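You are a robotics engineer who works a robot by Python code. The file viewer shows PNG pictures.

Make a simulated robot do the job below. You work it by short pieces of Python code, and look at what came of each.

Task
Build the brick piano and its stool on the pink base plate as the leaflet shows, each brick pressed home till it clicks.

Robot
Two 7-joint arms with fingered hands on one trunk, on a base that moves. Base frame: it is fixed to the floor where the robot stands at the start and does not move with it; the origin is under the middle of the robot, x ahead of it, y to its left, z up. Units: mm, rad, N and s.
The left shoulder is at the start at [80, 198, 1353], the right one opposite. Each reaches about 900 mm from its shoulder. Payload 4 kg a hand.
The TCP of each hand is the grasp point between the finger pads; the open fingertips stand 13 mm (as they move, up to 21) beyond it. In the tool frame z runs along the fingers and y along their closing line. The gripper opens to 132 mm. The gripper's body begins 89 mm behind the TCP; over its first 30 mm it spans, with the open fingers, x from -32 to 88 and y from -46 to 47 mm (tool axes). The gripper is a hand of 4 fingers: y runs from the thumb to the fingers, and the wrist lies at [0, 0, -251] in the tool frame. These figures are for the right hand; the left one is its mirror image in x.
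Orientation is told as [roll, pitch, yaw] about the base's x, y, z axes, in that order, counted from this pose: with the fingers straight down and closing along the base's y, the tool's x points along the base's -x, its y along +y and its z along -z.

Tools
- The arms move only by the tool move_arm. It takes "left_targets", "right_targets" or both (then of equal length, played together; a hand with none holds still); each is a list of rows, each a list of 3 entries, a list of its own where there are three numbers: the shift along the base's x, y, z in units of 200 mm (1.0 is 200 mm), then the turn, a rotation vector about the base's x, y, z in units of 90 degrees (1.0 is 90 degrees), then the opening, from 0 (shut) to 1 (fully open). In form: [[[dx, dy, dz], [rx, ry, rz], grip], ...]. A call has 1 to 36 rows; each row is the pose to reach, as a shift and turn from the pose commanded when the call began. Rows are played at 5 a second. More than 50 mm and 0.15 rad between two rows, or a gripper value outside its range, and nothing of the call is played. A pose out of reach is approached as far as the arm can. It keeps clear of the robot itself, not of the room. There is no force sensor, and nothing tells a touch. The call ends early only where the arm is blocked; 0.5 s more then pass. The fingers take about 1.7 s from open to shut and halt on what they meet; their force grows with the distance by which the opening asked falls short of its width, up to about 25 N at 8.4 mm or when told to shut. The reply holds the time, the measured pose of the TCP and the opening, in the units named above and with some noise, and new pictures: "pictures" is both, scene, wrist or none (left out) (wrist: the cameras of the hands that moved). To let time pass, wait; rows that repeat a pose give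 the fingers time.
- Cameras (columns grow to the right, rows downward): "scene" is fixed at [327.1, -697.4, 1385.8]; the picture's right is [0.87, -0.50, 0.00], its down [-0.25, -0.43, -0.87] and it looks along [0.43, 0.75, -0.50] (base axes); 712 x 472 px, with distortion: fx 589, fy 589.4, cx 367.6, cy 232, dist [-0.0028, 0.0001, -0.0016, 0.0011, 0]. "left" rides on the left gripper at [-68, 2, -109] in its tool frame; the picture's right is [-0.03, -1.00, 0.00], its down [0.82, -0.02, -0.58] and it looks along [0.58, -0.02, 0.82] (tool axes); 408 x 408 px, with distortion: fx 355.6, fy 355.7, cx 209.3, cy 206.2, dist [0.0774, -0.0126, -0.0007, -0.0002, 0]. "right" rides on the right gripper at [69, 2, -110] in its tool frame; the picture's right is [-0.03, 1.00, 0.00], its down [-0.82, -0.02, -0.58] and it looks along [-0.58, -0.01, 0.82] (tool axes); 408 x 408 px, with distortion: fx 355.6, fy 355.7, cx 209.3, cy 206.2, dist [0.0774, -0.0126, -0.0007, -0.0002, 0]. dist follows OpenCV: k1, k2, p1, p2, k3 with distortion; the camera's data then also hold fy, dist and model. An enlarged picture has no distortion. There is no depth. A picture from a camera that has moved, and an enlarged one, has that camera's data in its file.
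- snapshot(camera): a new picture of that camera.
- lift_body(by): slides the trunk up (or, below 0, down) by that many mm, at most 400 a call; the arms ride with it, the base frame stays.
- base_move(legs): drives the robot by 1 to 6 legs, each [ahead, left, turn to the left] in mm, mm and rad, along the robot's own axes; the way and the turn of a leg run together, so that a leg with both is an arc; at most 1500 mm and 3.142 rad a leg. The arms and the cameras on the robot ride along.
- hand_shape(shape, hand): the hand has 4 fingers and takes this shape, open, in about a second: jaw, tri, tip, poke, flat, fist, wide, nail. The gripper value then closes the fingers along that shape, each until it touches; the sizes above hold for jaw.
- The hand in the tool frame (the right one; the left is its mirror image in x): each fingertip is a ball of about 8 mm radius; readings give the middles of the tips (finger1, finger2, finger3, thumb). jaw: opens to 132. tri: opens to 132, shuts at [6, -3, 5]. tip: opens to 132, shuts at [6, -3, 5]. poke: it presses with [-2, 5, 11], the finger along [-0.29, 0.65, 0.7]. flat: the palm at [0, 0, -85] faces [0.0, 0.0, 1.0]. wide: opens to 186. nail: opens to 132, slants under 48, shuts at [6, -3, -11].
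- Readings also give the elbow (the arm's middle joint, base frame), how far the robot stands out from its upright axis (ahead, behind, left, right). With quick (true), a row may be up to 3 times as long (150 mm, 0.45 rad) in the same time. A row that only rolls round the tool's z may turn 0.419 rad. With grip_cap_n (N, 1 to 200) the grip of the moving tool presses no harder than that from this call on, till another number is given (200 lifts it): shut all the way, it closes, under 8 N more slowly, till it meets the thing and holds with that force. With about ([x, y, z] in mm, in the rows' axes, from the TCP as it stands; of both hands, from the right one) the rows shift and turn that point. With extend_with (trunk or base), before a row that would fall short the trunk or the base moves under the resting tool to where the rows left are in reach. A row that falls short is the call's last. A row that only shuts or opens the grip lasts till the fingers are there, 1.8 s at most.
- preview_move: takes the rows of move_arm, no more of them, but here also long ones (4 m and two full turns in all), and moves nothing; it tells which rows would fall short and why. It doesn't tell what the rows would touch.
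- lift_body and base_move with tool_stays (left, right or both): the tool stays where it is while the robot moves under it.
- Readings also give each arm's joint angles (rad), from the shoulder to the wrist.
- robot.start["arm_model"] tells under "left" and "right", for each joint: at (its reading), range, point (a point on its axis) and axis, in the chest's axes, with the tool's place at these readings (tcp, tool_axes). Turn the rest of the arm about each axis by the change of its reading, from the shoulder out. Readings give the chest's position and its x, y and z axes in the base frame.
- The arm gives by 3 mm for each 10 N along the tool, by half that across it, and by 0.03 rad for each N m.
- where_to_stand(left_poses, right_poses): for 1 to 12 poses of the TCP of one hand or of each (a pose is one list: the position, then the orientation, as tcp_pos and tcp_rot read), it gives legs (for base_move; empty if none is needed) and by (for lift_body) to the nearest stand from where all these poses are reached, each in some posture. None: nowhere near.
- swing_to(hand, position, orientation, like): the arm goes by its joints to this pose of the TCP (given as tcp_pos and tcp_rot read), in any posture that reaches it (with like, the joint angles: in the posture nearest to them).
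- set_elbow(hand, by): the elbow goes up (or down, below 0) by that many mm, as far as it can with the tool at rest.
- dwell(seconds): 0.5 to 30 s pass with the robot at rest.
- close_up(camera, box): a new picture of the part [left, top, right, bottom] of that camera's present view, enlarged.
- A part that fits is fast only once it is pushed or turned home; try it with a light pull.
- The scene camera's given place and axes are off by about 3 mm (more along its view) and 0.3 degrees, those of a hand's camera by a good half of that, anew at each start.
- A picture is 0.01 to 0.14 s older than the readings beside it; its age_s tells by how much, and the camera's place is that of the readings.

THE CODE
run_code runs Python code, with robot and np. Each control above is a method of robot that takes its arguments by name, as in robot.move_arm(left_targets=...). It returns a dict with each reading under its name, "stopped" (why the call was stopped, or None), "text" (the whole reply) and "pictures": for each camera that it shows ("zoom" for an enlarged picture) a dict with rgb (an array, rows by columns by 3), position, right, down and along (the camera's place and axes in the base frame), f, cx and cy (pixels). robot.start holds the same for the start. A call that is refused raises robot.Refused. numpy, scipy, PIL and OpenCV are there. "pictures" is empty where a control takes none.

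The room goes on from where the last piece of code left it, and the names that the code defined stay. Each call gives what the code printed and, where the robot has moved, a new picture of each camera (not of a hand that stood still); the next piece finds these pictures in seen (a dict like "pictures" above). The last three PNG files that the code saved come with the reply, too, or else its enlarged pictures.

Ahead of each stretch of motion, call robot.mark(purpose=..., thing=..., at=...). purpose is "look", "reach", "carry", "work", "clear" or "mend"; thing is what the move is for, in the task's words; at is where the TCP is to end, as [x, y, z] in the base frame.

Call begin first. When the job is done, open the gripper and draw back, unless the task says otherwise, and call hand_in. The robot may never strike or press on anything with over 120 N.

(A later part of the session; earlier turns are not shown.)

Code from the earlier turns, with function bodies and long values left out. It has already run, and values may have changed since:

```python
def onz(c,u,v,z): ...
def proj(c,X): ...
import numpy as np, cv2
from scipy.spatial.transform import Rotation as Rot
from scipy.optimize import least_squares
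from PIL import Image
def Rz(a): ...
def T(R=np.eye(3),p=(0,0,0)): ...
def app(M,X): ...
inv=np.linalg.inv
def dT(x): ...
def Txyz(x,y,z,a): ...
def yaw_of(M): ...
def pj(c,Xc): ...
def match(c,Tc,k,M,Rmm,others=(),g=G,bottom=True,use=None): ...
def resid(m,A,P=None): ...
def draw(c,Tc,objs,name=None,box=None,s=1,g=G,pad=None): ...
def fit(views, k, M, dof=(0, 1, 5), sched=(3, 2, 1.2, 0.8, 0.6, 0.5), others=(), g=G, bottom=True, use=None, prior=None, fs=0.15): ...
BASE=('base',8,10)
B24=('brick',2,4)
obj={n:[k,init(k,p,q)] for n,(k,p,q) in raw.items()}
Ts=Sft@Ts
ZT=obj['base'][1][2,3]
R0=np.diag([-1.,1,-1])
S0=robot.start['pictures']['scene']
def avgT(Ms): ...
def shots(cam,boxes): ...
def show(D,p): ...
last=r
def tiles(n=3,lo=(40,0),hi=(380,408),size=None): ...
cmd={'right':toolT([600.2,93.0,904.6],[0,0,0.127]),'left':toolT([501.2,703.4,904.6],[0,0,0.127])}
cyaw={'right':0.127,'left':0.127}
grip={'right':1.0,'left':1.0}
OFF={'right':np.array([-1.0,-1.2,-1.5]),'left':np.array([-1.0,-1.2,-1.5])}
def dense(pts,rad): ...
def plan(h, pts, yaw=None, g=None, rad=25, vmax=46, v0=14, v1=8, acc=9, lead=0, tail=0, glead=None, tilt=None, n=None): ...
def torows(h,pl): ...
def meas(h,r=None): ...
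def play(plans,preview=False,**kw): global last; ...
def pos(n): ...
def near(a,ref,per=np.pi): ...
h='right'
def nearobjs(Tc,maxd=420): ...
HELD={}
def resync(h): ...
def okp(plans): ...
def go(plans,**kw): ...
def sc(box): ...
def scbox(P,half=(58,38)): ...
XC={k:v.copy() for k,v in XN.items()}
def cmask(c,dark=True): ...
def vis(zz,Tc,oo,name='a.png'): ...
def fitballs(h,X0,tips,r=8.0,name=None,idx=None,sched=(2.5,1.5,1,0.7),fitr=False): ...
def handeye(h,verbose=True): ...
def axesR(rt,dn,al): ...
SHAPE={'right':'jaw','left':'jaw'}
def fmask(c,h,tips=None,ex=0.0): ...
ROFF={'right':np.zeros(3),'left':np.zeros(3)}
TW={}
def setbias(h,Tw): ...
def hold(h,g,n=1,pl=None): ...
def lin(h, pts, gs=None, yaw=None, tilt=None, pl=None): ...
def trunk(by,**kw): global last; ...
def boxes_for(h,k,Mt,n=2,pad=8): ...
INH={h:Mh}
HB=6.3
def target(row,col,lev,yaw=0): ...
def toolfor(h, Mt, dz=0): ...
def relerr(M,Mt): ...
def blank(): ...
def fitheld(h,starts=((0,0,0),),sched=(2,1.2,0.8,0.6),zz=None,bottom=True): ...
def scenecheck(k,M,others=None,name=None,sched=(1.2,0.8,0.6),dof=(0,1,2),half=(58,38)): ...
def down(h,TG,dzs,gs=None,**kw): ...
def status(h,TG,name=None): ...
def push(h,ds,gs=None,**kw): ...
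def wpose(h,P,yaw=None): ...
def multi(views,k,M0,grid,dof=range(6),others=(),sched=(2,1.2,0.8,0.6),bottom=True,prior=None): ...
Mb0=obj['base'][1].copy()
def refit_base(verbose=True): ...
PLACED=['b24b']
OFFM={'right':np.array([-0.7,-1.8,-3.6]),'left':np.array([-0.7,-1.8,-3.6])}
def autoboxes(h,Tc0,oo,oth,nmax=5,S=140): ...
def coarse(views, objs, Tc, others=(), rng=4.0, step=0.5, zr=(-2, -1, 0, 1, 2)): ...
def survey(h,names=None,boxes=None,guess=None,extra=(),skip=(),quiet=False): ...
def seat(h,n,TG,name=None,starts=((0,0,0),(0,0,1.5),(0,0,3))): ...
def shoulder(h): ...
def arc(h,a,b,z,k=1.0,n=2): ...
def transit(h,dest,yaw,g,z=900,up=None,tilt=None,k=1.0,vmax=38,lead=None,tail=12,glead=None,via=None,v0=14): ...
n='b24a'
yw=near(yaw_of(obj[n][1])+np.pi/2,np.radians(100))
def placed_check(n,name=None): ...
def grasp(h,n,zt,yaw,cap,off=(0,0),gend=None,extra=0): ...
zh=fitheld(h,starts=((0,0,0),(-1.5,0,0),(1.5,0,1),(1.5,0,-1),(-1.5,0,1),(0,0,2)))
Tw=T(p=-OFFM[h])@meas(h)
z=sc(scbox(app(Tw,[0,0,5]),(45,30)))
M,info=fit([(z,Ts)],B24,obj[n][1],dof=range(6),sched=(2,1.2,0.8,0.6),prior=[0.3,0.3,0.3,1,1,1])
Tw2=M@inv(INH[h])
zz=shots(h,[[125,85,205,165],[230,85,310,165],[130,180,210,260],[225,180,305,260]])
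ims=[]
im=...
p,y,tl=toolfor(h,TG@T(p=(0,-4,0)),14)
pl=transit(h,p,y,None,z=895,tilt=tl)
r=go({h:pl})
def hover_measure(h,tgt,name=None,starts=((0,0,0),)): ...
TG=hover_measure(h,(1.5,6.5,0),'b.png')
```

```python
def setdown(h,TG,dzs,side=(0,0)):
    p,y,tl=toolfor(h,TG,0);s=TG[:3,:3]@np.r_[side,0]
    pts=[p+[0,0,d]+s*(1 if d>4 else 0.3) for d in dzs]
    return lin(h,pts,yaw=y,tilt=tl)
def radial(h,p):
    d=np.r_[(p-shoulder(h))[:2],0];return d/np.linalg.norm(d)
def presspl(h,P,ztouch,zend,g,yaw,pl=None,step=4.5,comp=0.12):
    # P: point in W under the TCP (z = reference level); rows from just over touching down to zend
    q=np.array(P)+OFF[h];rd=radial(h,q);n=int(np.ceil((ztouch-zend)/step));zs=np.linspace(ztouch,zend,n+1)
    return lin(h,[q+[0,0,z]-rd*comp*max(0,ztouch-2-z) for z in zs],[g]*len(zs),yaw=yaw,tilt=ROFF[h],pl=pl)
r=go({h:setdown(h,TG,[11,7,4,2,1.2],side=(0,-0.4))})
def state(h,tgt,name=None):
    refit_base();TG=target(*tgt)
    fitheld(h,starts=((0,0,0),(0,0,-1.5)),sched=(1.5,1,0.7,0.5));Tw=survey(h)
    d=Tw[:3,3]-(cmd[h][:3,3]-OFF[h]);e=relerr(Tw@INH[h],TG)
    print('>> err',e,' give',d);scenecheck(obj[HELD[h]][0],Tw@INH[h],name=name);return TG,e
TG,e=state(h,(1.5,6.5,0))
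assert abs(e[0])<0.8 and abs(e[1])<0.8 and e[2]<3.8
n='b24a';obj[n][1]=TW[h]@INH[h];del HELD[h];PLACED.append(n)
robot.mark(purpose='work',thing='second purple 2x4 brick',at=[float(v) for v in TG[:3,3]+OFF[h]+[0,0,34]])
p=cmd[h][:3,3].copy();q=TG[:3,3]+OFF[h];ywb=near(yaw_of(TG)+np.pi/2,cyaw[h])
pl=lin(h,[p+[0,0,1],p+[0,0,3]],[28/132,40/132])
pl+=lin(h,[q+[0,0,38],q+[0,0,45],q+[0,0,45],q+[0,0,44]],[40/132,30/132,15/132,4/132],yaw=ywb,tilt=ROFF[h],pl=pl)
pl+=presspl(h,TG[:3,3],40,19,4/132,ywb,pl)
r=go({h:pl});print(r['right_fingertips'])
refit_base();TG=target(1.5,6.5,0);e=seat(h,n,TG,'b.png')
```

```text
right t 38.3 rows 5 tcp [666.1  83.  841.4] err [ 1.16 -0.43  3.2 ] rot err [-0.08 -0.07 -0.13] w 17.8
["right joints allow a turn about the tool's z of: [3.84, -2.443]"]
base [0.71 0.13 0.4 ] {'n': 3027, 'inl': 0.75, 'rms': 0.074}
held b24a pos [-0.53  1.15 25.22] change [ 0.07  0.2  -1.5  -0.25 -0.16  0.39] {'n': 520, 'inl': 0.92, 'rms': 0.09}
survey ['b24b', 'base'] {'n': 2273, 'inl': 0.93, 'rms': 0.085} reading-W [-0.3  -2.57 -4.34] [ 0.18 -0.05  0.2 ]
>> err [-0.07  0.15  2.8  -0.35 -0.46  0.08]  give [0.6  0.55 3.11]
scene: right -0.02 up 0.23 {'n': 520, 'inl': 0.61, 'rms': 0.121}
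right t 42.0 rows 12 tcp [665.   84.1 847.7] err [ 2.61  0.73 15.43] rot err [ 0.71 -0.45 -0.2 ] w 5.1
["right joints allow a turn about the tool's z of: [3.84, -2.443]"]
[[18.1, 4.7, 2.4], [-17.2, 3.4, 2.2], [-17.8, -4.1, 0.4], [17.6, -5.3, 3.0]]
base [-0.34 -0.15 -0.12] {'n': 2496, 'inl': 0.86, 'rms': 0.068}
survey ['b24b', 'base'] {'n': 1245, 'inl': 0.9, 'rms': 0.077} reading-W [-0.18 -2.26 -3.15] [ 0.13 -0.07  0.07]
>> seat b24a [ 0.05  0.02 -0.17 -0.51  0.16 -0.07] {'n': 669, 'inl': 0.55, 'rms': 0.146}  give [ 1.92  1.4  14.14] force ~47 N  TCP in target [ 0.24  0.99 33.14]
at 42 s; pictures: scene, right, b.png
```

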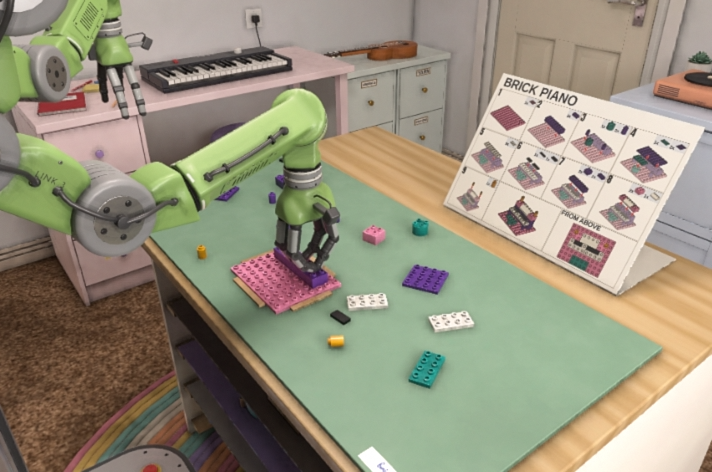

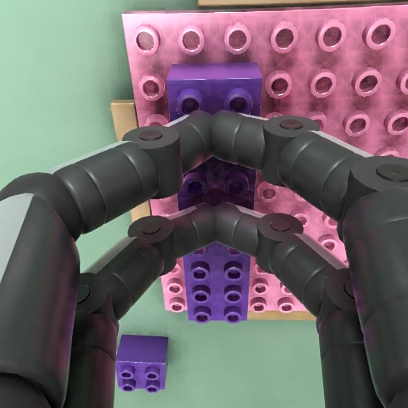

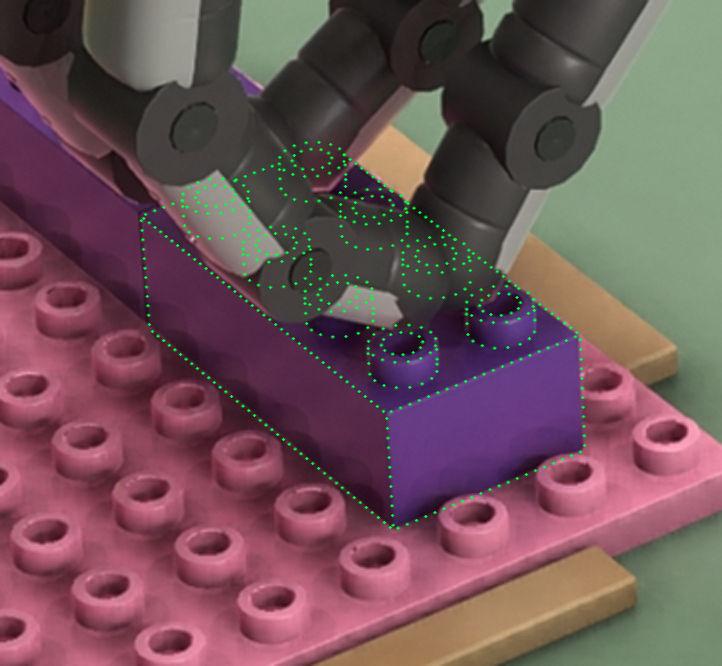

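```python
obj['b24a'][1]=target(1.5,6.5,0)
print('leaflet foot',onz(dict(S0,position=Ts[:3,3],right=Ts[:3,0],down=Ts[:3,1],along=Ts[:3,2]),443,205,ZT),onz(dict(S0,position=Ts[:3,3],right=Ts[:3,0],down=Ts[:3,1],along=Ts[:3,2]),618,294,ZT))
n='tealr';robot.mark(purpose='reach',thing='teal round 2x2 brick',at=[float(v) for v in pos(n)+OFF[h]+[0,0,18]])
p=cmd[h][:3,3].copy()
pl=plan(h,[np.r_[p[:2],895],[770,100,900]],yaw=np.radians(108),g=0.5,lead=45,vmax=38,v1=20,tilt=ROFF[h])
r=go({h:pl})
def shape(h,s):
    global last
    r=robot.hand_shape(shape=s,hand=h);last=r;SHAPE[h]=s;grip[h]=1.0
    print(s,r['stopped'],r['clock'],r[h+'_width'],r[h+'_fingertips']);return r
r=shape(h,'tri')
refit_base();placed_check('b24a');placed_check('b24b','b.png')
```

```text
leaflet foot [1034.95  202.61  811.4 ] [1092.2  -208.64  811.4 ]
right t 44.1 rows 7 tcp [771.   99.4 900.1] err [ 1.  -0.6  0.1] rot err [0.05 0.25 0.09] w 64.2
["right joints allow a turn about the tool's z of: [4.363, -2.269]"]
tri None 45.0 123.8 [[17.8, 73.0, 5.7], [-17.1, 73.3, 4.7], [-18.7, -74.3, 4.8], [17.3, -72.1, 6.2]]
base [ 0.09 -0.26 -0.25] {'n': 2552, 'inl': 0.17, 'rms': 0.275}
check b24a [ 1.39 -0.29 -0.23] {'n': 469, 'inl': 0.3, 'rms': 0.276}
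check b24b [-0.76 -0.21 -0.12] {'n': 437, 'inl': 0.26, 'rms': 0.275}
at 45 s; pictures: scene, right, b.png
```

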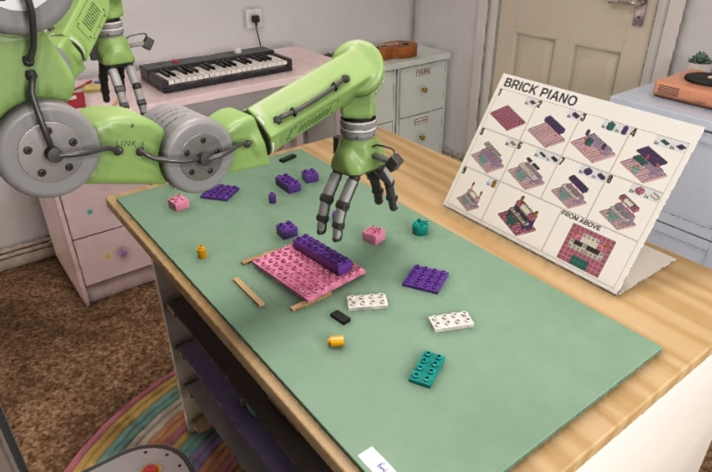

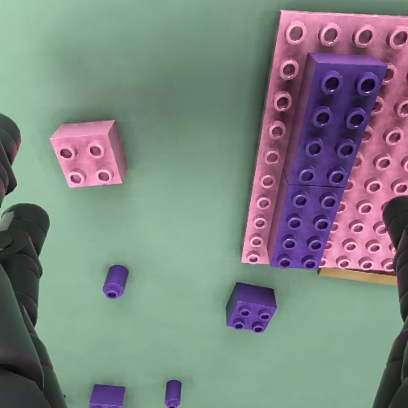

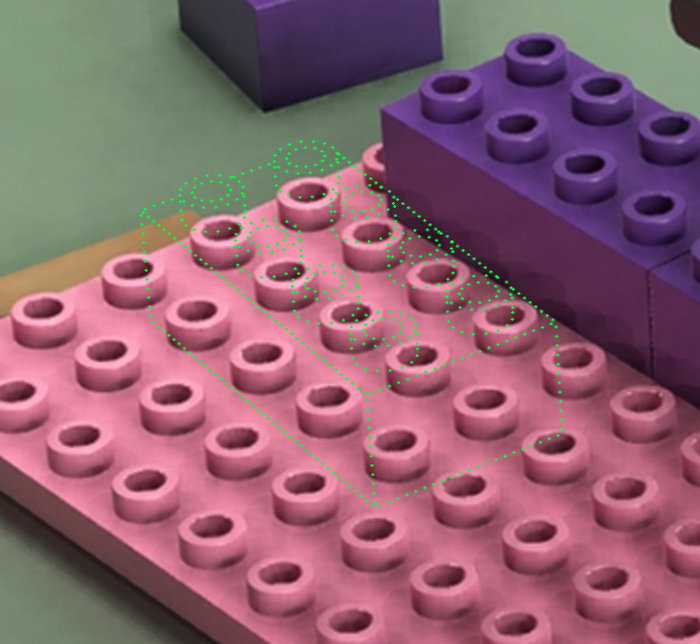

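```python
zb=sc([222,222,378,326]);Image.fromarray(cv2.resize(zb['rgb'],None,fx=2,fy=2,interpolation=cv2.INTER_CUBIC)).save('a.png')
print(last['text'])
```

```text
clock: 45.0
left_tcp_pos: [500.3, 702.1, 979.1]
left_tcp_rot: [0.0, 0.0, 0.126]
left_width: 132.0
left_shape: jaw
left_fingertips: [[-18.3, 73.7, 4.9], [17.7, 74.5, 5.2], [17.6, -74.7, 4.5], [-17.8, -73.9, 4.9]]
left_joint angles: [0.838, -0.337, 1.398, 0.997, 1.868, 2.84, 2.599]
left_elbow: [336.8, 463.3, 1116.8]
right_tcp_pos: [771.1, 99.4, 899.9]
right_tcp_rot: [0.0, -0.002, 1.894]
right_width: 123.8
right_shape: tri
right_fingertips: [[17.8, 73.0, 5.7], [-17.1, 73.3, 4.7], [-18.7, -74.3, 4.8], [17.3, -72.1, 6.2]]
right_joint angles: [-0.12, -0.051, 1.096, 0.78, 2.306, 2.3, -0.915]
right_elbow: [475.3, 24.6, 1104.6]
trunk travel left (down, up): [-731.0, 109.0]
robot x, y, heading: [219.2, 172.3, 0.13]
stands out: [624.0, 275.0, 575.0, 275.0]
chest position: [221.8, 171.5, 1330.0]
chest axes: [[0.9919, 0.1271, -0.002], [-0.1271, 0.9919, -0.0008], [0.0018, 0.0011, 1.0]]
at 45 s; pictures: a.png
```

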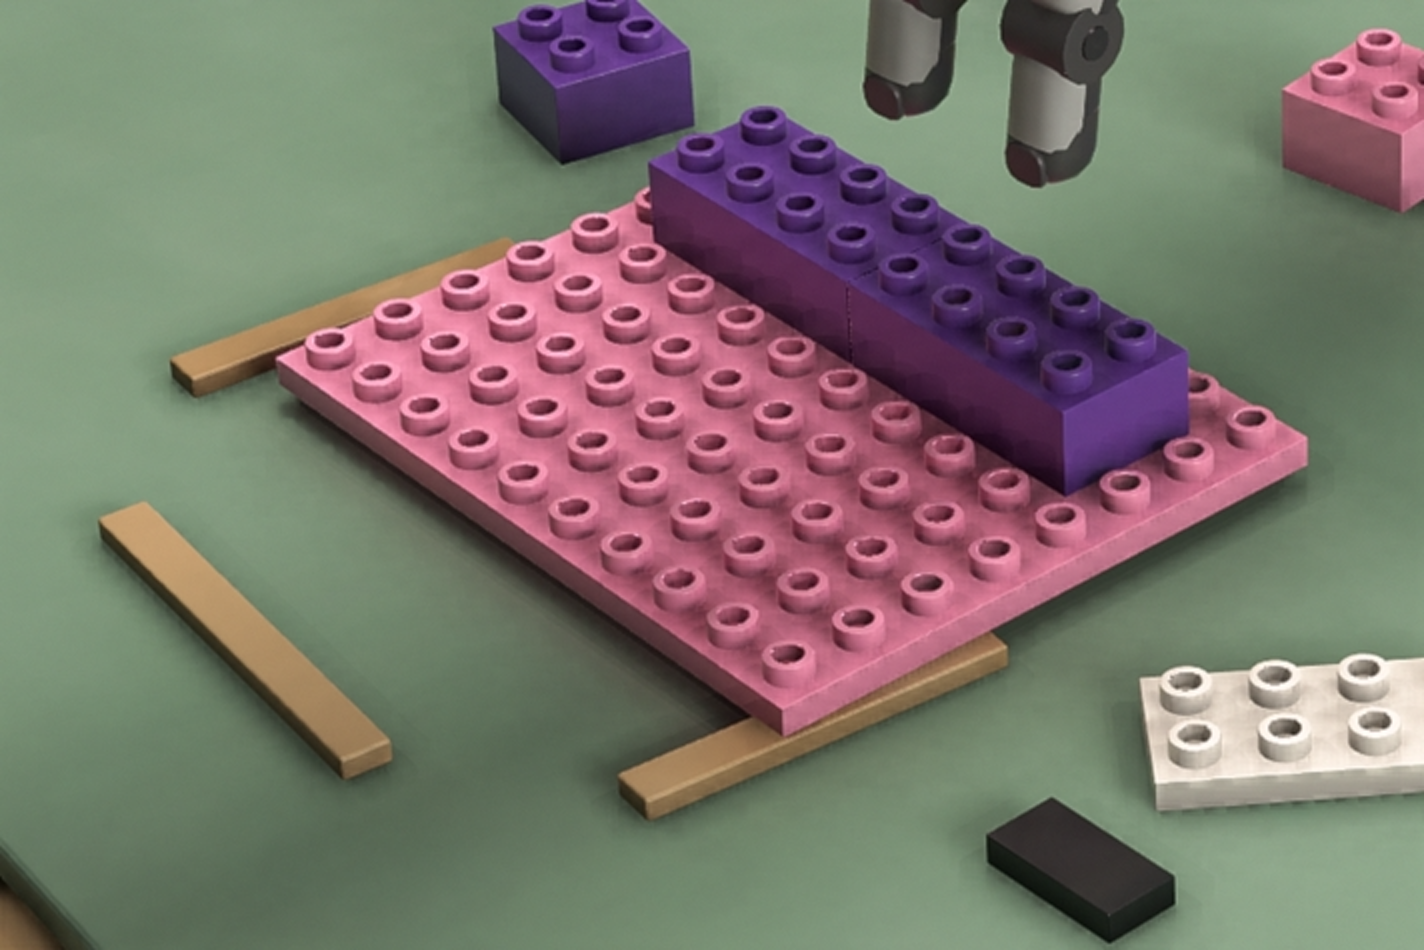

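```python
MbHome=Mb0.copy() if False else Txyz(628.75,112.66,ZT,np.radians(7.4))
print('last seated',obj['base'][1][:3,3],np.degrees(yaw_of(obj['base'][1])))
REL={n:inv(obj['base'][1])@obj[n][1] for n in PLACED}
zc=dict(zb,position=Ts[:3,3],right=Ts[:3,0],down=Ts[:3,1],along=Ts[:3,2])
uv=np.array([(789,655),(1252,420),(328,342),(1067,365),(763,118)])/2;Pm=np.array([(-56,-72,10.5),(56,-72,10.5),(-56,72,10.5),(24,-56,29.6),(40,56,29.6)])
M0=T(p=(35,0,5))@MbHome
def f(x): return np.r_[(proj(zc,app(M0@dT(x),Pm))-uv).ravel(),x[2]*0.5,x[3:5]*30]
x=least_squares(f,np.zeros(6)).x;M=M0@dT(x);print(f(x))
def groupfit(views,M,names,sched=(2,1.2,0.8,0.5),dof=range(6)):
    dof=list(dof);M0=M.copy();x=np.zeros(len(dof));parts=[(BASE,np.eye(4))]+[(obj[n][0],REL[n]) for n in names]
    def pose(x):
        y=np.zeros(6);y[dof]=x;y[3:]/=60;return M0@dT(y)
    for R in sched:
        M=pose(x);ms=[]
        for c,Tc in views:
            for i,(k,A) in enumerate(parts):
                m=match(c,Tc,k,M@A,R,[(k2,M@A2) for j,(k2,A2) in enumerate(parts) if j!=i and j>0],bottom=False)
                if m is not None and len(m['w']): ms.append((m,inv(Tc),A))
        def f(x):
            M=pose(x);return np.concatenate([resid(m,Ti@M@A)*m['w'] for m,Ti,A in ms]+[x*0.02])
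        x=least_squares(f,x,loss='cauchy',f_scale=max(0.15,R/4)).x
    M=pose(x);r=np.concatenate([resid(m,Ti@M@A) for m,Ti,A in ms]);nv=sum(m['nvis'] for m,_,_ in ms)
    return M,dict(n=nv,inl=round(float((np.abs(r)<0.25).sum()/nv),2))
M,info=groupfit([(zb,Ts)],M,PLACED);print(relerr(M,MbHome),info)
def setbase(M):
    obj['base'][1]=M
    for n in PLACED: obj[n][1]=M@REL[n]
setbase(M)
Tw=survey(h,names=['pinka','lega','b22a']);Tc=Tw@XC[h]
zz=[fmask(c,h) for c in shots(h,[[260,0,408,148],[235,130,385,280]])]
M,info=groupfit([(zb,Ts)]+[(c,Tc) for c in zz],M,PLACED);print(relerr(M,MbHome),info);setbase(M)
# battens: inner top edges
for nm,pts in dict(front=[(148,503),(392,744)],right=[(618,776),(752,717)],left=[(197,377),(277,343)]).items():
    print(nm,[app(inv(MbHome),onz(zc,u/2,v/2,ZT+4.5))[:2] for u,v in pts])
print('batten height',onz(zc,347/2,778/2,ZT),onz(zc,347/2,762/2,ZT+4.5))
draw(zb,Ts,[tuple(obj[n]) for n in ['base']+PLACED],'a.png',s=1.5);
```

```text
last seated [629.08 112.79 811.4 ] 7.673150200504057
[ 0.06  0.27 -0.28  0.02  0.15 -0.19  0.08 -0.34 -0.01  0.28  0.28  0.    0.06]
[45.58 -4.84  5.37  0.06 -0.06  5.89] {'n': 3335, 'inl': 0.81}
survey ['pinka', 'lega', 'b22a'] {'n': 872, 'inl': 0.92, 'rms': 0.074} reading-W [-0.93 -1.99 -4.84] [ 0.38 -0.01  0.14]
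[45.68 -4.58  5.29  0.04 -0.14  5.87] {'n': 5693, 'inl': 0.78}
front [array([-64.83,  46.55]), array([-65.28, -49.22])]
right [array([-38.31, -81.73]), array([-10.3 , -81.23])]
left [array([-36.97,  80.98]), array([-18.54,  82.64])]
batten height [561.65  55.89 811.4 ] [561.52  54.43 815.9 ]
at 45 s; pictures: a.png
```

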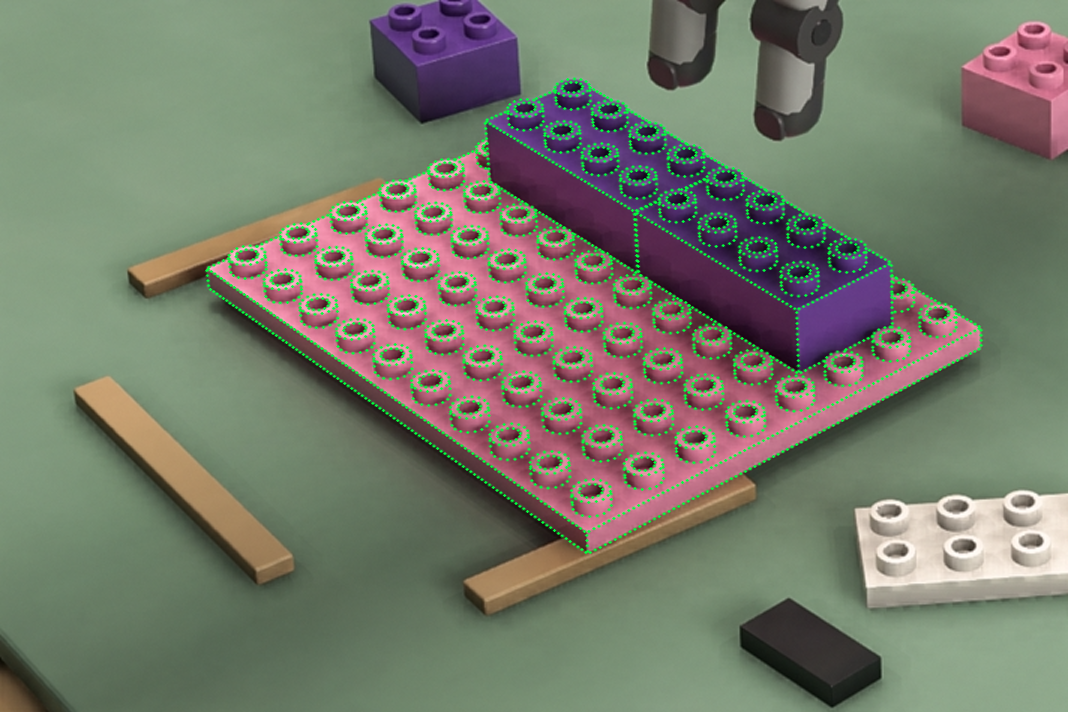

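```python
Mrow=obj['base'][1]@Txyz(32,0,HB,0)
robot.mark(purpose='mend',thing='pink base plate',at=[float(v) for v in Mrow[:3,3]+OFF[h]+[0,0,27]])
shape(h,'jaw')
yw=near(yaw_of(Mrow)+np.pi/2,cyaw[h]);p=Mrow[:3,3]+OFF[h]
pl=plan(h,[p+[0,0,75],p+[0,0,60]],yaw=yw,g=46/132,tilt=ROFF[h],vmax=20)
pl+=lin(h,[p+[0,0,z] for z in(52,44,37,32,29,27,27)],pl=pl)
r=go({h:pl});print(r['right_fingertips'])
Tw=survey(h);print('TCP in row frame',relerr(Tw,Mrow)[:3],'give',Tw[:3,3]-(cmd[h][:3,3]-OFF[h]))
z=sc(scbox(app(Tw,[0,0,5]),(58,38)))
def circles(z,Tw,h,name,s=2):
    im=cv2.resize(z['rgb'],None,fx=s,fy=s,interpolation=cv2.INTER_CUBIC)
    for p in last[h+'_fingertips']:
        C=app(inv(Ts)@Tw,p);uv=pj(z,C)*s;cv2.circle(im,(int(uv[0]),int(uv[1])),int(8*s*z['f']/C[2]),(255,255,0),1,cv2.LINE_AA)
    Image.fromarray(im).save(name)
circles(z,Tw,h,'a.png')
```

```text
jaw None 46.0 131.5 [[18.0, 74.2, 5.1], [-18.0, 73.8, 5.1], [-18.7, -74.3, 4.8], [18.0, -73.1, 4.7]]
right t 48.7 rows 13 tcp [704.9 121.4 845.5] err [-0.    1.65 -0.14] rot err [-0.21  0.28 -0.16] w 46.3
["right joints allow a turn about the tool's z of: [3.84, -2.443]"]
[[18.3, 30.8, 5.4], [-18.6, 31.1, 4.7], [-17.7, -31.2, 5.2], [18.2, -31.0, 5.1]]
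survey ['b24a', 'b24b', 'base'] {'n': 2108, 'inl': 0.88, 'rms': 0.094} reading-W [-1.49 -0.42 -3.86] [-0.03  0.07  0.09]
TCP in row frame [ 0.78  0.34 26.29] give [ 0.62  0.49 -0.71]
at 49 s; pictures: scene, right, a.png
```

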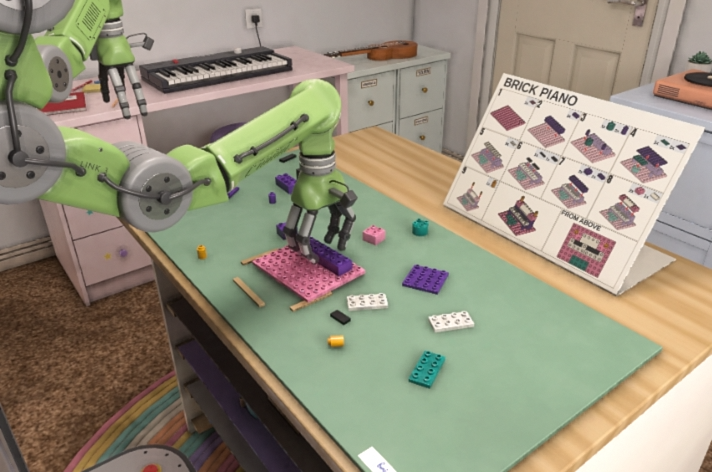

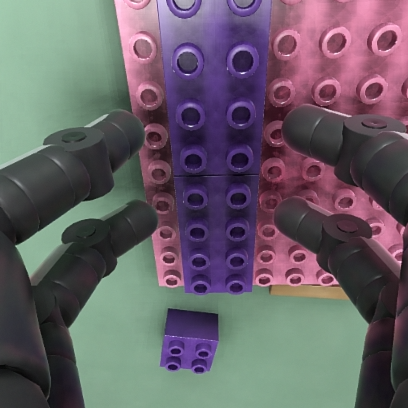

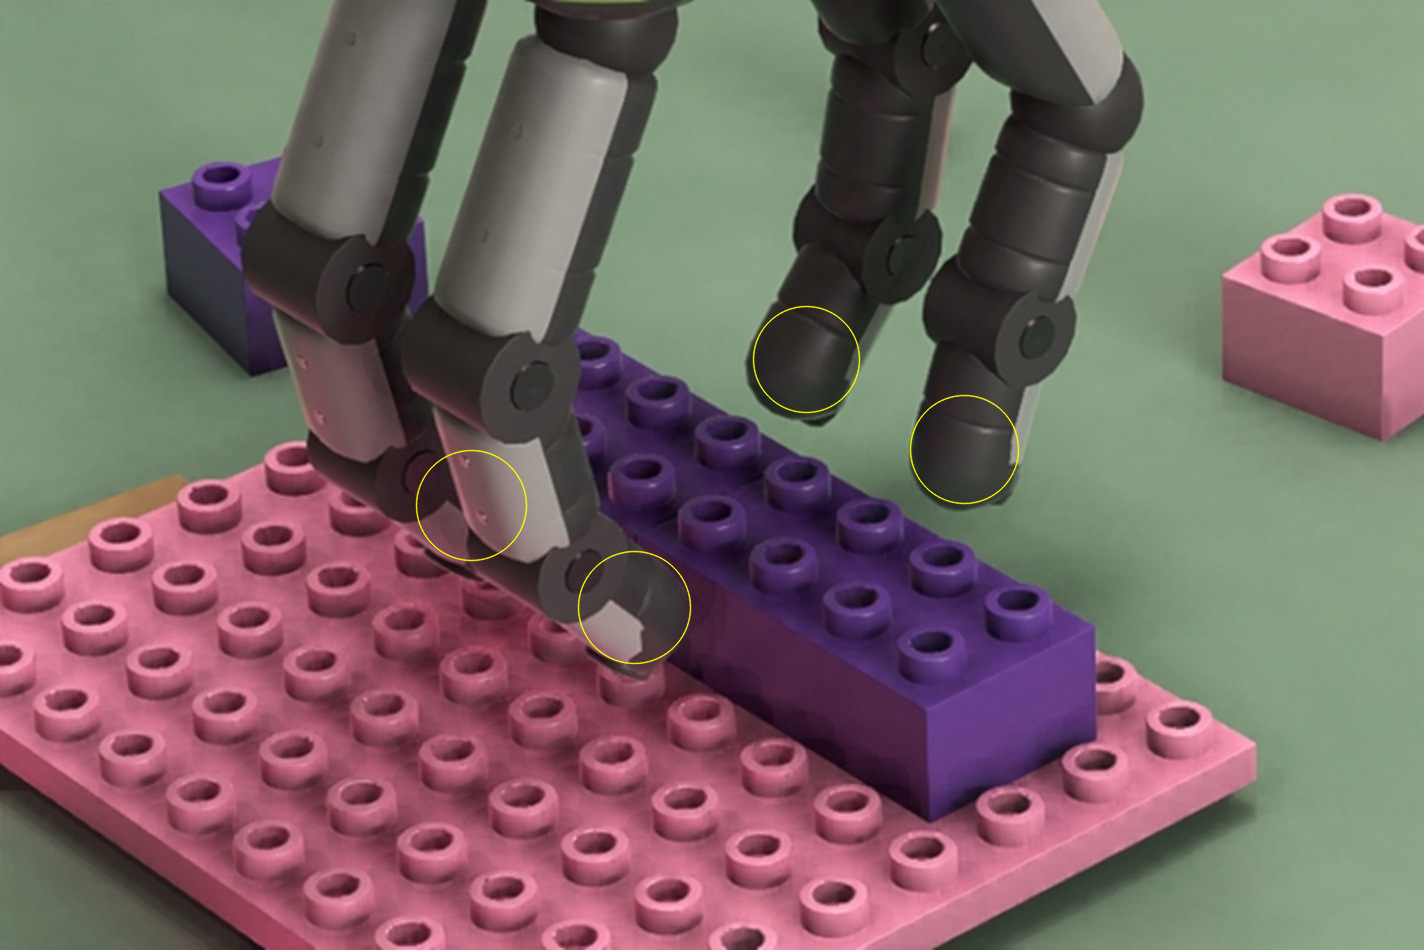

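```python
setbias(h,Tw);p=Mrow[:3,3]+OFF[h]
r=go({h:lin(h,[p+[0,0,23],p+[0,0,21]],yaw=yw,tilt=ROFF[h])});print(r['right_fingertips'])
Tw=survey(h);print('TCP in row frame',relerr(Tw,Mrow)[:3],'give',Tw[:3,3]-(cmd[h][:3,3]-OFF[h]))
give=(Tw[:3,3]-(cmd[h][:3,3]-OFF[h]))[2]
if give<1.5:
    r=go({h:hold(h,27/132,2)},grip_cap_n=10);print(r['right_fingertips'])
    zb=sc([222,222,378,326]);M,info=groupfit([(zb,Ts)],obj['base'][1],PLACED,sched=(3,2,1.2,0.8,0.5));print('plate moved',relerr(M,obj['base'][1]),info);setbase(M)
    Tw=survey(h);Mrow=obj['base'][1]@Txyz(32,0,HB,0);print('TCP in row frame',relerr(Tw,Mrow)[:3],'give',Tw[:3,3]-(cmd[h][:3,3]-OFF[h]))
z=sc(scbox(app(Tw,[0,0,5]),(58,38)));circles(z,Tw,h,'a.png')
```

```text
right t 49.4 rows 2 tcp [705.8 119.7 840. ] err [ 1.52  0.43 -0.35] rot err [-0.18  0.22  0.02] w 46.0
["right joints allow a turn about the tool's z of: [3.84, -2.443]"]
[[18.3, 30.8, 5.4], [-18.6, 31.1, 4.7], [-17.7, -31.2, 5.2], [18.2, -31.0, 5.1]]
survey ['b24a', 'b24b', 'base'] {'n': 2079, 'inl': 0.89, 'rms': 0.091} reading-W [ 0.13 -0.91 -4.25] [-0.04  0.07  0.13]
TCP in row frame [-0.21 -0.68 21.18] give [-0.1  -0.73  0.18]
right t 51.0 rows 2 tcp [705.9 119.7 840. ] err [ 1.62  0.43 -0.35] rot err [-0.18  0.22  0.02] w 30.1
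["right joints allow a turn about the tool's z of: [3.84, -2.443]"]
[[18.4, 21.4, 4.3], [-18.6, 21.0, 4.7], [-17.8, -20.2, 3.6], [17.9, -20.8, 4.3]]
plate moved [-0.14 -0.31  0.27 -0.15 -0.31  0.  ] {'n': 3332, 'inl': 0.74}
survey ['b24a', 'b24b', 'base'] {'n': 1903, 'inl': 0.89, 'rms': 0.094} reading-W [ 0.1  -0.6  -4.22] [ 0.01 -0.02  0.11]
TCP in row frame [ 0.13 -0.76 20.7 ] give [ 0.04 -1.04  0.15]
at 51 s; pictures: scene, right, a.png
```

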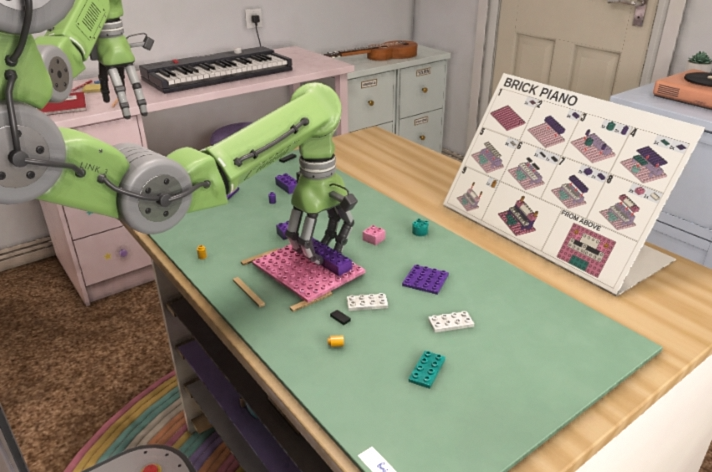

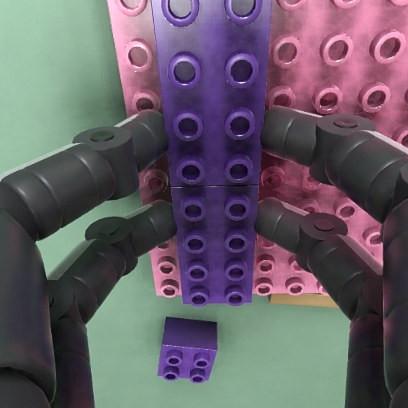

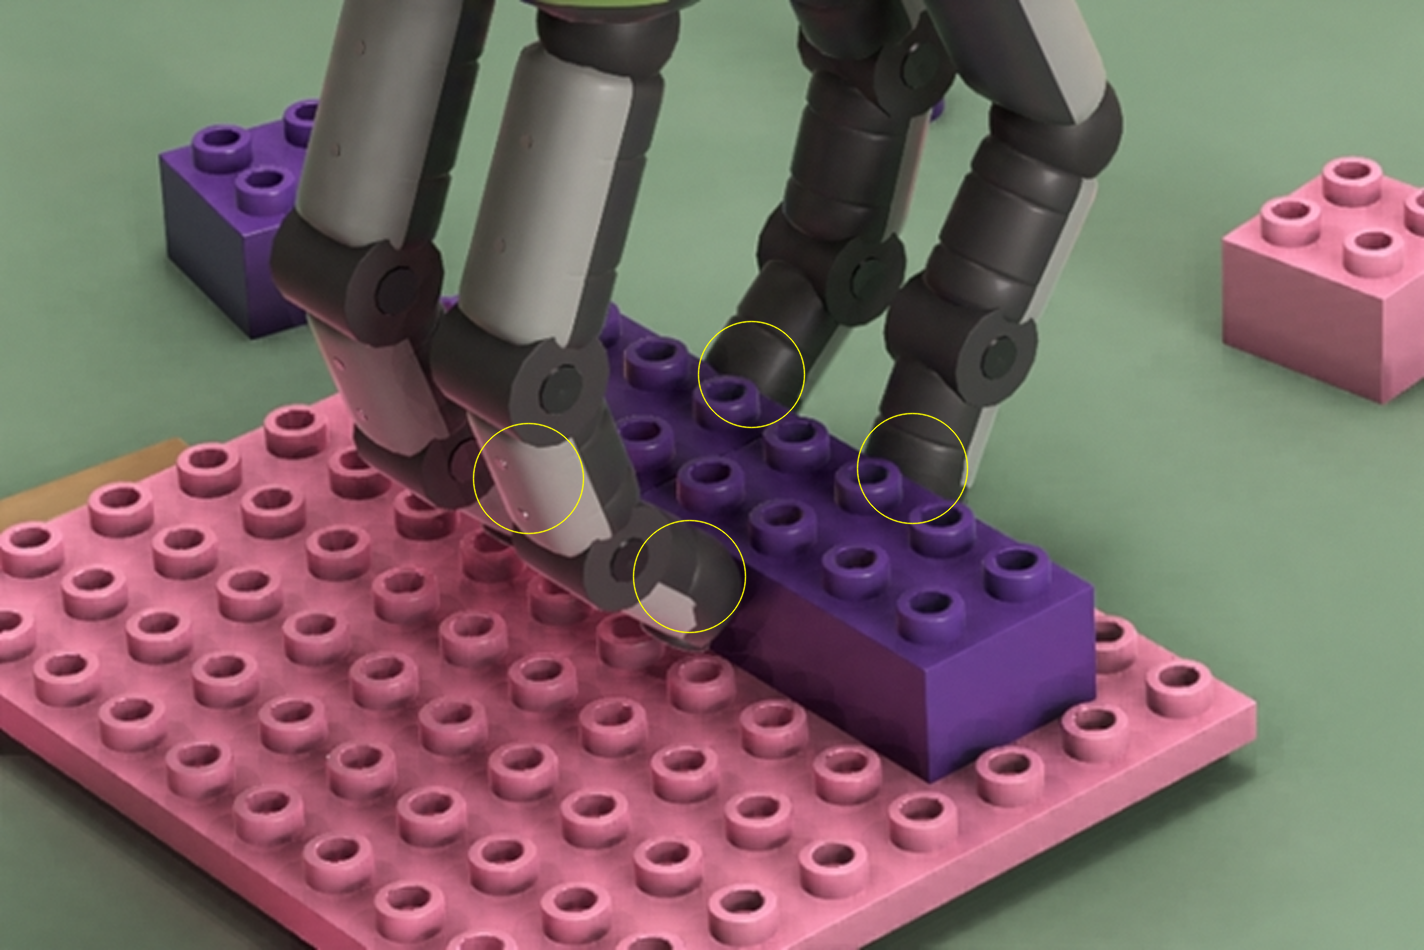

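```python
setbias(h,Tw);HELD[h]='base';INH[h]=inv(Tw)@obj['base'][1]
MbHome=Txyz(628.75,112.66,ZT,np.radians(7.45))@T(p=(0.0,-0.1,0))
p,y,tl=toolfor(h,MbHome@T(p=(1.0,0,0)),9)
robot.mark(purpose='mend',thing='pink base plate',at=[float(v) for v in toolfor(h,MbHome,0)[0]])
a=cmd[h][:3,3].copy()
pl=lin(h,[a+[0,0,2],a+[0,0,4]])
c_=cmd[h];cmd[h]=pl[-1][0];pl+=plan(h,[p],yaw=y,tilt=tl,vmax=12,v0=6,v1=4,acc=3);cmd[h]=c_
r=go({h:pl});print(r['right_fingertips'])
zb=sc([215,225,371,329]);Mg=(T(p=-OFFM[h])@meas(h))@INH[h]
Tw=T(p=-OFFM[h])@meas(h)
def gripped_plate(Mg):
    res=[]
    for a in(0,-2,-4,-6):
        piv=T(p=(32,0,22));M0=Mg@piv@dT([0,0,0,0,np.radians(a),0])@inv(piv)
        M,info=groupfit([(zb,Ts)],M0,PLACED,sched=(2.5,1.2,0.8,0.5));res.append((info['inl'],M,info))
    return max(res,key=lambda t:t[0])[1:]
M,info=gripped_plate(Mg);print('plate vs home',relerr(M,MbHome),info);setbase(M)
draw(zb,Ts,[tuple(obj[n]) for n in ['base']+PLACED],'a.png',s=1.5);
```

```text
right t 53.0 rows 8 tcp [660.  116.  842.6] err [-0.19  0.94 -0.94] rot err [0.27 0.28 0.05] w 29.5
["right joints allow a turn about the tool's z of: [3.84, -2.618]"]
[[18.4, 22.2, 5.2], [-18.6, 21.0, 4.7], [-17.8, -21.8, 5.6], [17.5, -22.2, 4.8]]
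plate vs home [-0.17  1.15  9.47  0.55  0.04 -0.17] {'n': 3473, 'inl': 0.72}
at 53 s; pictures: scene, right, a.png
```

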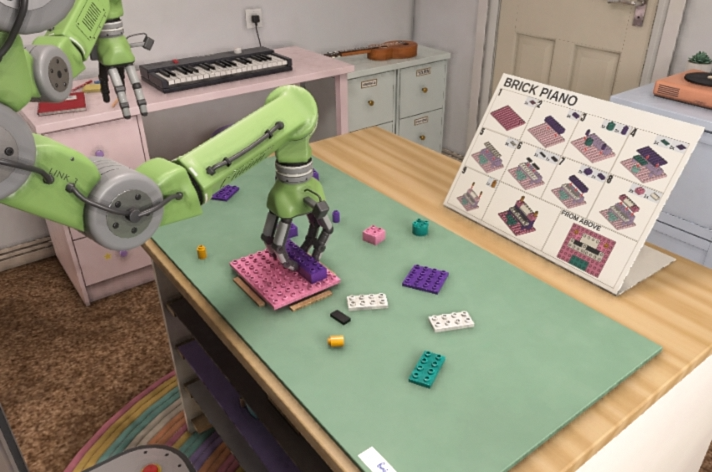

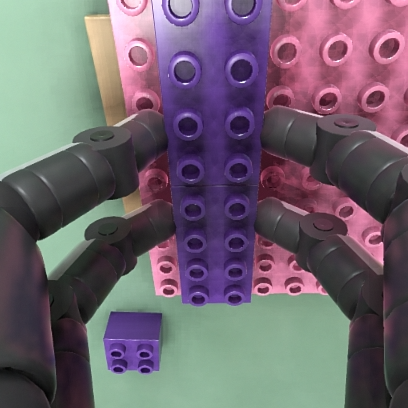

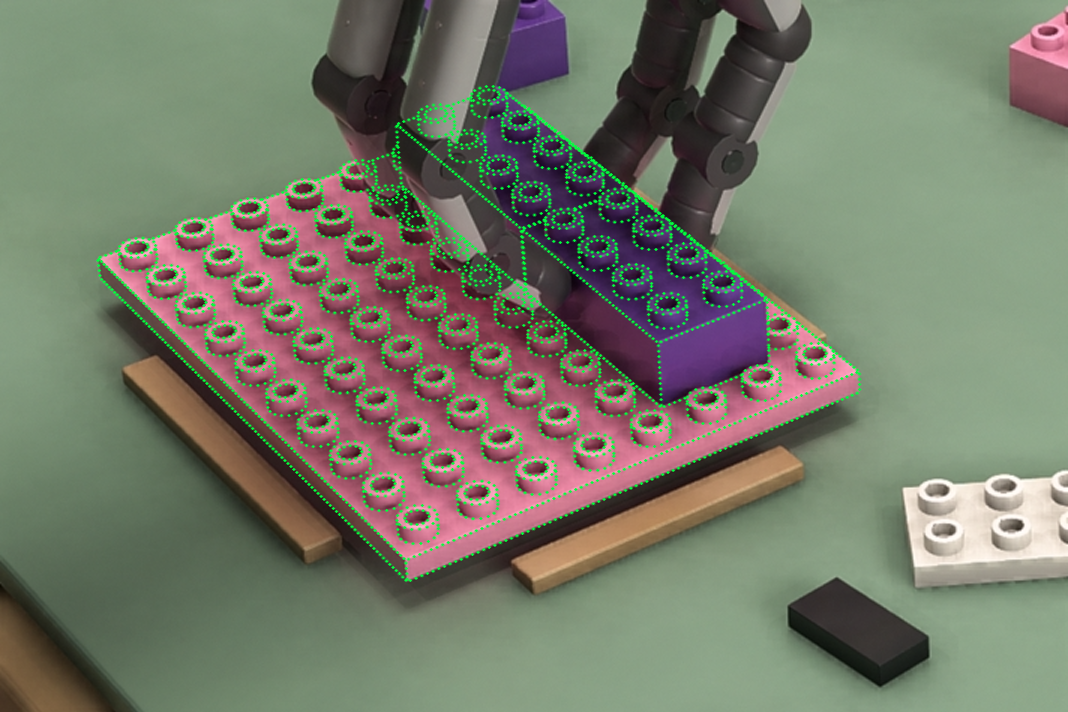

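```python
zz=[fmask(c,h) for c in shots(h,[[130,0,280,150],[260,0,408,148],[140,160,290,310]])]
Mh,info=groupfit([(c,XC[h]) for c in zz],INH[h],PLACED,sched=(1.2,0.8,0.5));print('slip',relerr(Mh,INH[h]),info);INH[h]=Mh
del HELD[h];Tw=survey(h,names=['b22a'],boxes=[[85,295,185,395]]);HELD[h]='base'
print('by hand cam',relerr(Tw@Mh,MbHome));print('by reading',relerr(T(p=-OFFM[h])@meas(h)@Mh,MbHome));print('by scene',relerr(M,MbHome))
w=M[:3,3]-Ts[:3,3];w/=np.linalg.norm(w)
M2=M.copy();M2[:3,3]+=w*(((Tw@Mh)[:3,3]-M[:3,3])@w);print('merged',relerr(M2,MbHome))
setbias(h,M2@inv(Mh));blank()
```

```text
slip [ 0.14  0.07 -0.26  0.11 -0.04 -0.17] {'n': 1408, 'inl': 0.89}
survey ['b22a'] {'n': 312, 'inl': 0.96, 'rms': 0.065} reading-W [-0.14 -0.4  -6.33] [ 0.36 -0.08  0.17]
by hand cam [-0.43  0.64 10.32  0.22  0.07 -0.2 ]
by reading [-0.16  1.21  8.69  0.57 -0.05 -0.02]
by scene [-0.17  1.15  9.47  0.55  0.04 -0.17]
merged [-0.54  0.45  9.99  0.55  0.04 -0.17]
at 53 s; pictures: none, as the robot has not moved
```

```python
M2[:3,3]=(M2[:3,3]+M[:3,3])/2;setbias(h,M2@inv(Mh))
p,y,tl=toolfor(h,MbHome,0)
r=go({h:lin(h,[p+[0,0,d] for d in(7.5,5,2.5,0.5,-0.3)],yaw=y,tilt=tl)})
zb=sc([215,225,371,329]);M,info=groupfit([(zb,Ts)],MbHome,PLACED,sched=(3,2,1.2,0.8,0.5));print('plate vs home',relerr(M,MbHome),info)
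draw(zb,Ts,[(BASE,M)],'a.png',s=1.2);
```

```text
right t 54.2 rows 5 tcp [660.9 113.4 836.2] err [ 0.31 -1.27  2.66] rot err [-0.01  0.11 -0.18] w 29.5
["right joints allow a turn about the tool's z of: [3.84, -2.618]"]
plate vs home [ 0.72 -0.73  0.41  0.05 -0.02 -0.04] {'n': 3473, 'inl': 0.75}
at 54 s; pictures: scene, right, a.png
```

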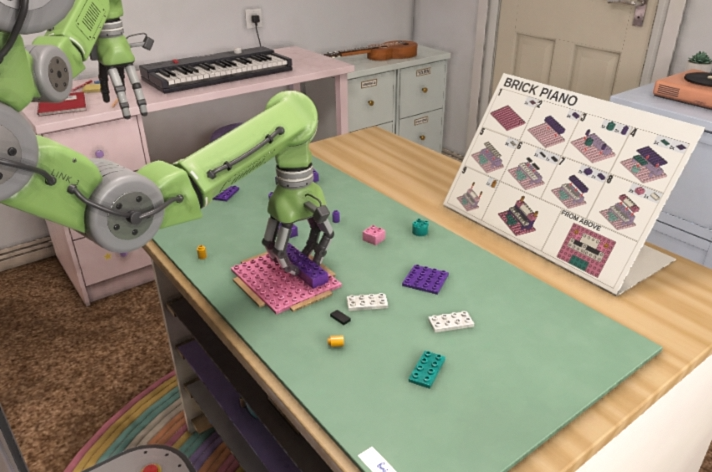

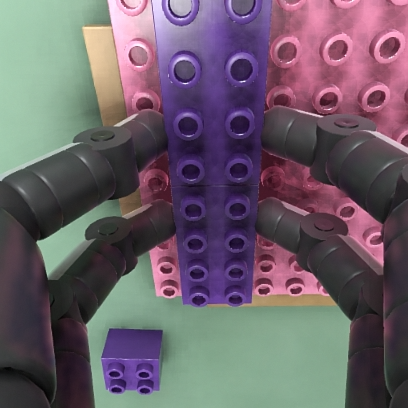

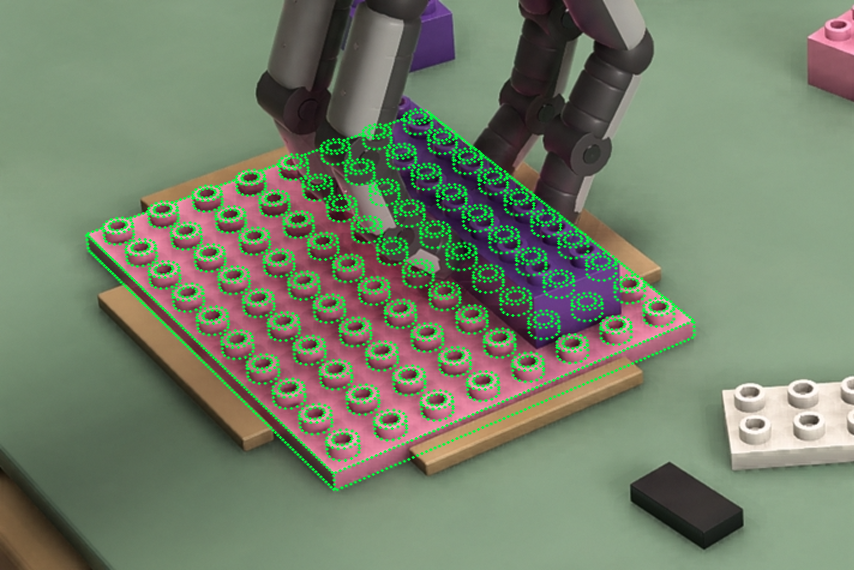

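```python
M0=Txyz(M[0,3],M[1,3],ZT,yaw_of(M));M,info=groupfit([(zb,Ts)],M0,PLACED,sched=(1.2,0.8,0.5),dof=(0,1,5));print(relerr(M,MbHome),info);setbase(M);del HELD[h]
Tw=survey(h);Mrow=obj['base'][1]@Txyz(32,0,HB,0);print('TCP in row frame',relerr(Tw,Mrow)[:3],'cmd-Tw',cmd[h][:3,3]-Tw[:3,3])
robot.mark(purpose='clear',thing='pink base plate',at=[float(v) for v in cmd[h][:3,3]+[0,0,75]])
a=cmd[h][:3,3].copy()
pl=lin(h,[a+[0,0,1],a+[0,0,2],a+[0,0,2],a+[0,0,12],a+[0,0,30],a+[0,0,55],a+[0,0,75]],[38/132,48/132,48/132,48/132,48/132,48/132,48/132])
r=go({h:pl})
def refit_base(verbose=True,sched=(2.5,1.2,0.8,0.5)):
    Mb0=obj['base'][1].copy();zb=sc(scbox(app(Mb0,[0,0,18]),(62,42)))
    for n in PLACED: REL[n]=inv(Mb0)@obj[n][1]
    M,info=groupfit([(zb,Ts)],Mb0,PLACED,sched=sched,dof=(0,1,5))
    if info['inl']>0.3: setbase(M)
    else: print('!!! base fit poor')
    if verbose: print('base',relerr(M,Mb0)[[0,1,5]],'home',relerr(M,MbHome)[[0,1,5]],info)
    return info
refit_base()
Tw=survey(h);setbias(h,Tw);print(OFF[h],np.degrees(ROFF[h]));blank()
```

```text
[ 0.98 -0.22  0.    0.    0.   -0.04] {'n': 3473, 'inl': 0.74}
survey ['b24a', 'b24b', 'base'] {'n': 1913, 'inl': 0.88, 'rms': 0.092} reading-W [-0.78 -2.66 -2.21] [ 0.03 -0.15  0.11]
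TCP in row frame [ 0.12 -0.55 20.71] cmd-Tw [-1.1  -1.38 -4.87]
right t 56.6 rows 7 tcp [659.8 113.8 908.7] err [-0.79 -0.87  0.16] rot err [ 0.12  0.36 -0.12] w 48.1
["right joints allow a turn about the tool's z of: [4.014, -2.443]"]
base [ 0.02 -0.    0.  ] home [ 1.   -0.23 -0.04] {'n': 3463, 'inl': 0.85}
survey ['b24a', 'b24b', 'base'] {'n': 4512, 'inl': 0.88, 'rms': 0.103} reading-W [-1.16 -1.53 -3.9 ] [ 0.17 -0.01  0.17]
[-0.37 -0.66 -4.06] [ 0.04 -0.38  0.29]
at 57 s; pictures: scene, right
```

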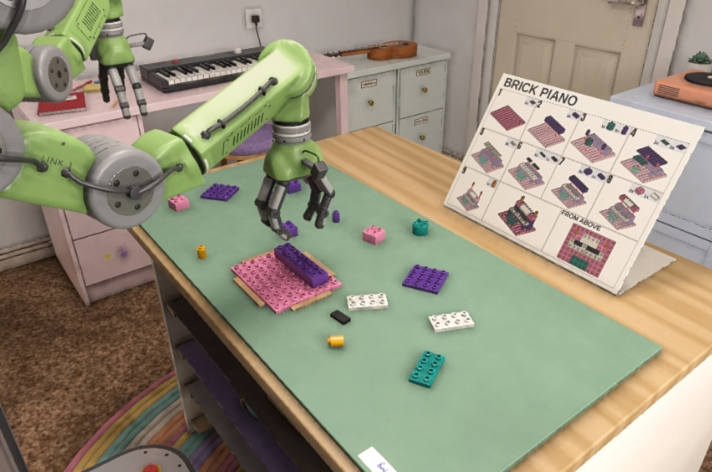

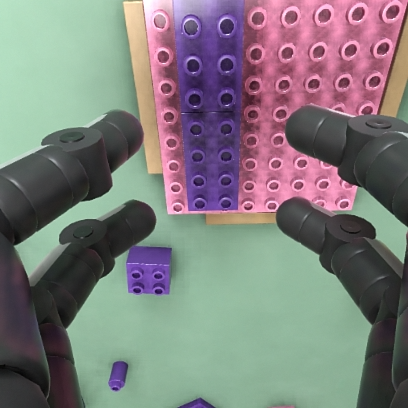

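```python
n='tealr';yw=near(yaw_of(obj[n][1]),np.radians(105),np.pi/2)
robot.mark(purpose='reach',thing='teal round 2x2 brick',at=[float(v) for v in pos(n)+OFF[h]+[0,0,18]])
shape(h,'tri')
ctr=np.array([6,-3,0.])
p=pos(n)+OFF[h]-Rz(yw)@R0@ctr
for z in(90,70,55,18):
    pl=plan(h,[np.r_[p[:2],908],p+[0,0,z]],yaw=yw,g=54/132,vmax=32,tilt=ROFF[h]);print(z,okp({h:pl}))
```

```text
tri None 57.5 124.6 [[17.0, 71.9, 4.7], [-18.0, 72.8, 5.3], [-17.8, -72.9, 5.2], [17.7, -72.6, 6.3]]
90 (True, 'every row is in reach\nright fingertips at the last pose, as now bent (base frame): [[861.0, 84.0, 892.0], [845.0, 117.0, 892.0], [977.0, 180.0, 893.0], [993.0, 148.0, 893.0]]')
70 (True, 'every row is in reach\nright fingertips at the last pose, as now bent (base frame): [[861.0, 84.0, 872.0], [845.0, 117.0, 872.0], [977.0, 180.0, 873.0], [993.0, 148.0, 873.0]]')
55 (True, 'every row is in reach\nright fingertips at the last pose, as now bent (base frame): [[861.0, 84.0, 857.0], [845.0, 117.0, 857.0], [977.0, 180.0, 858.0], [993.0, 148.0, 858.0]]')
18 (False, 'right hand would fall short: row 12, 13 (row 12: the arm is stretched; short by 18.0 mm and 0.017 rad; the last pose is in reach with the trunk moved by -50.0 mm; with extend_with the robot looks for a place from which the rows are in reach)\nright fingertips at the last pose, as now bent (base frame): [[861.0, 84.0, 820.0], [845.0, 117.0, 820.0], [977.0, 180.0, 821.0], [993.0, 148.0, 821.0]]')
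at 58 s; pictures: scene, right
```

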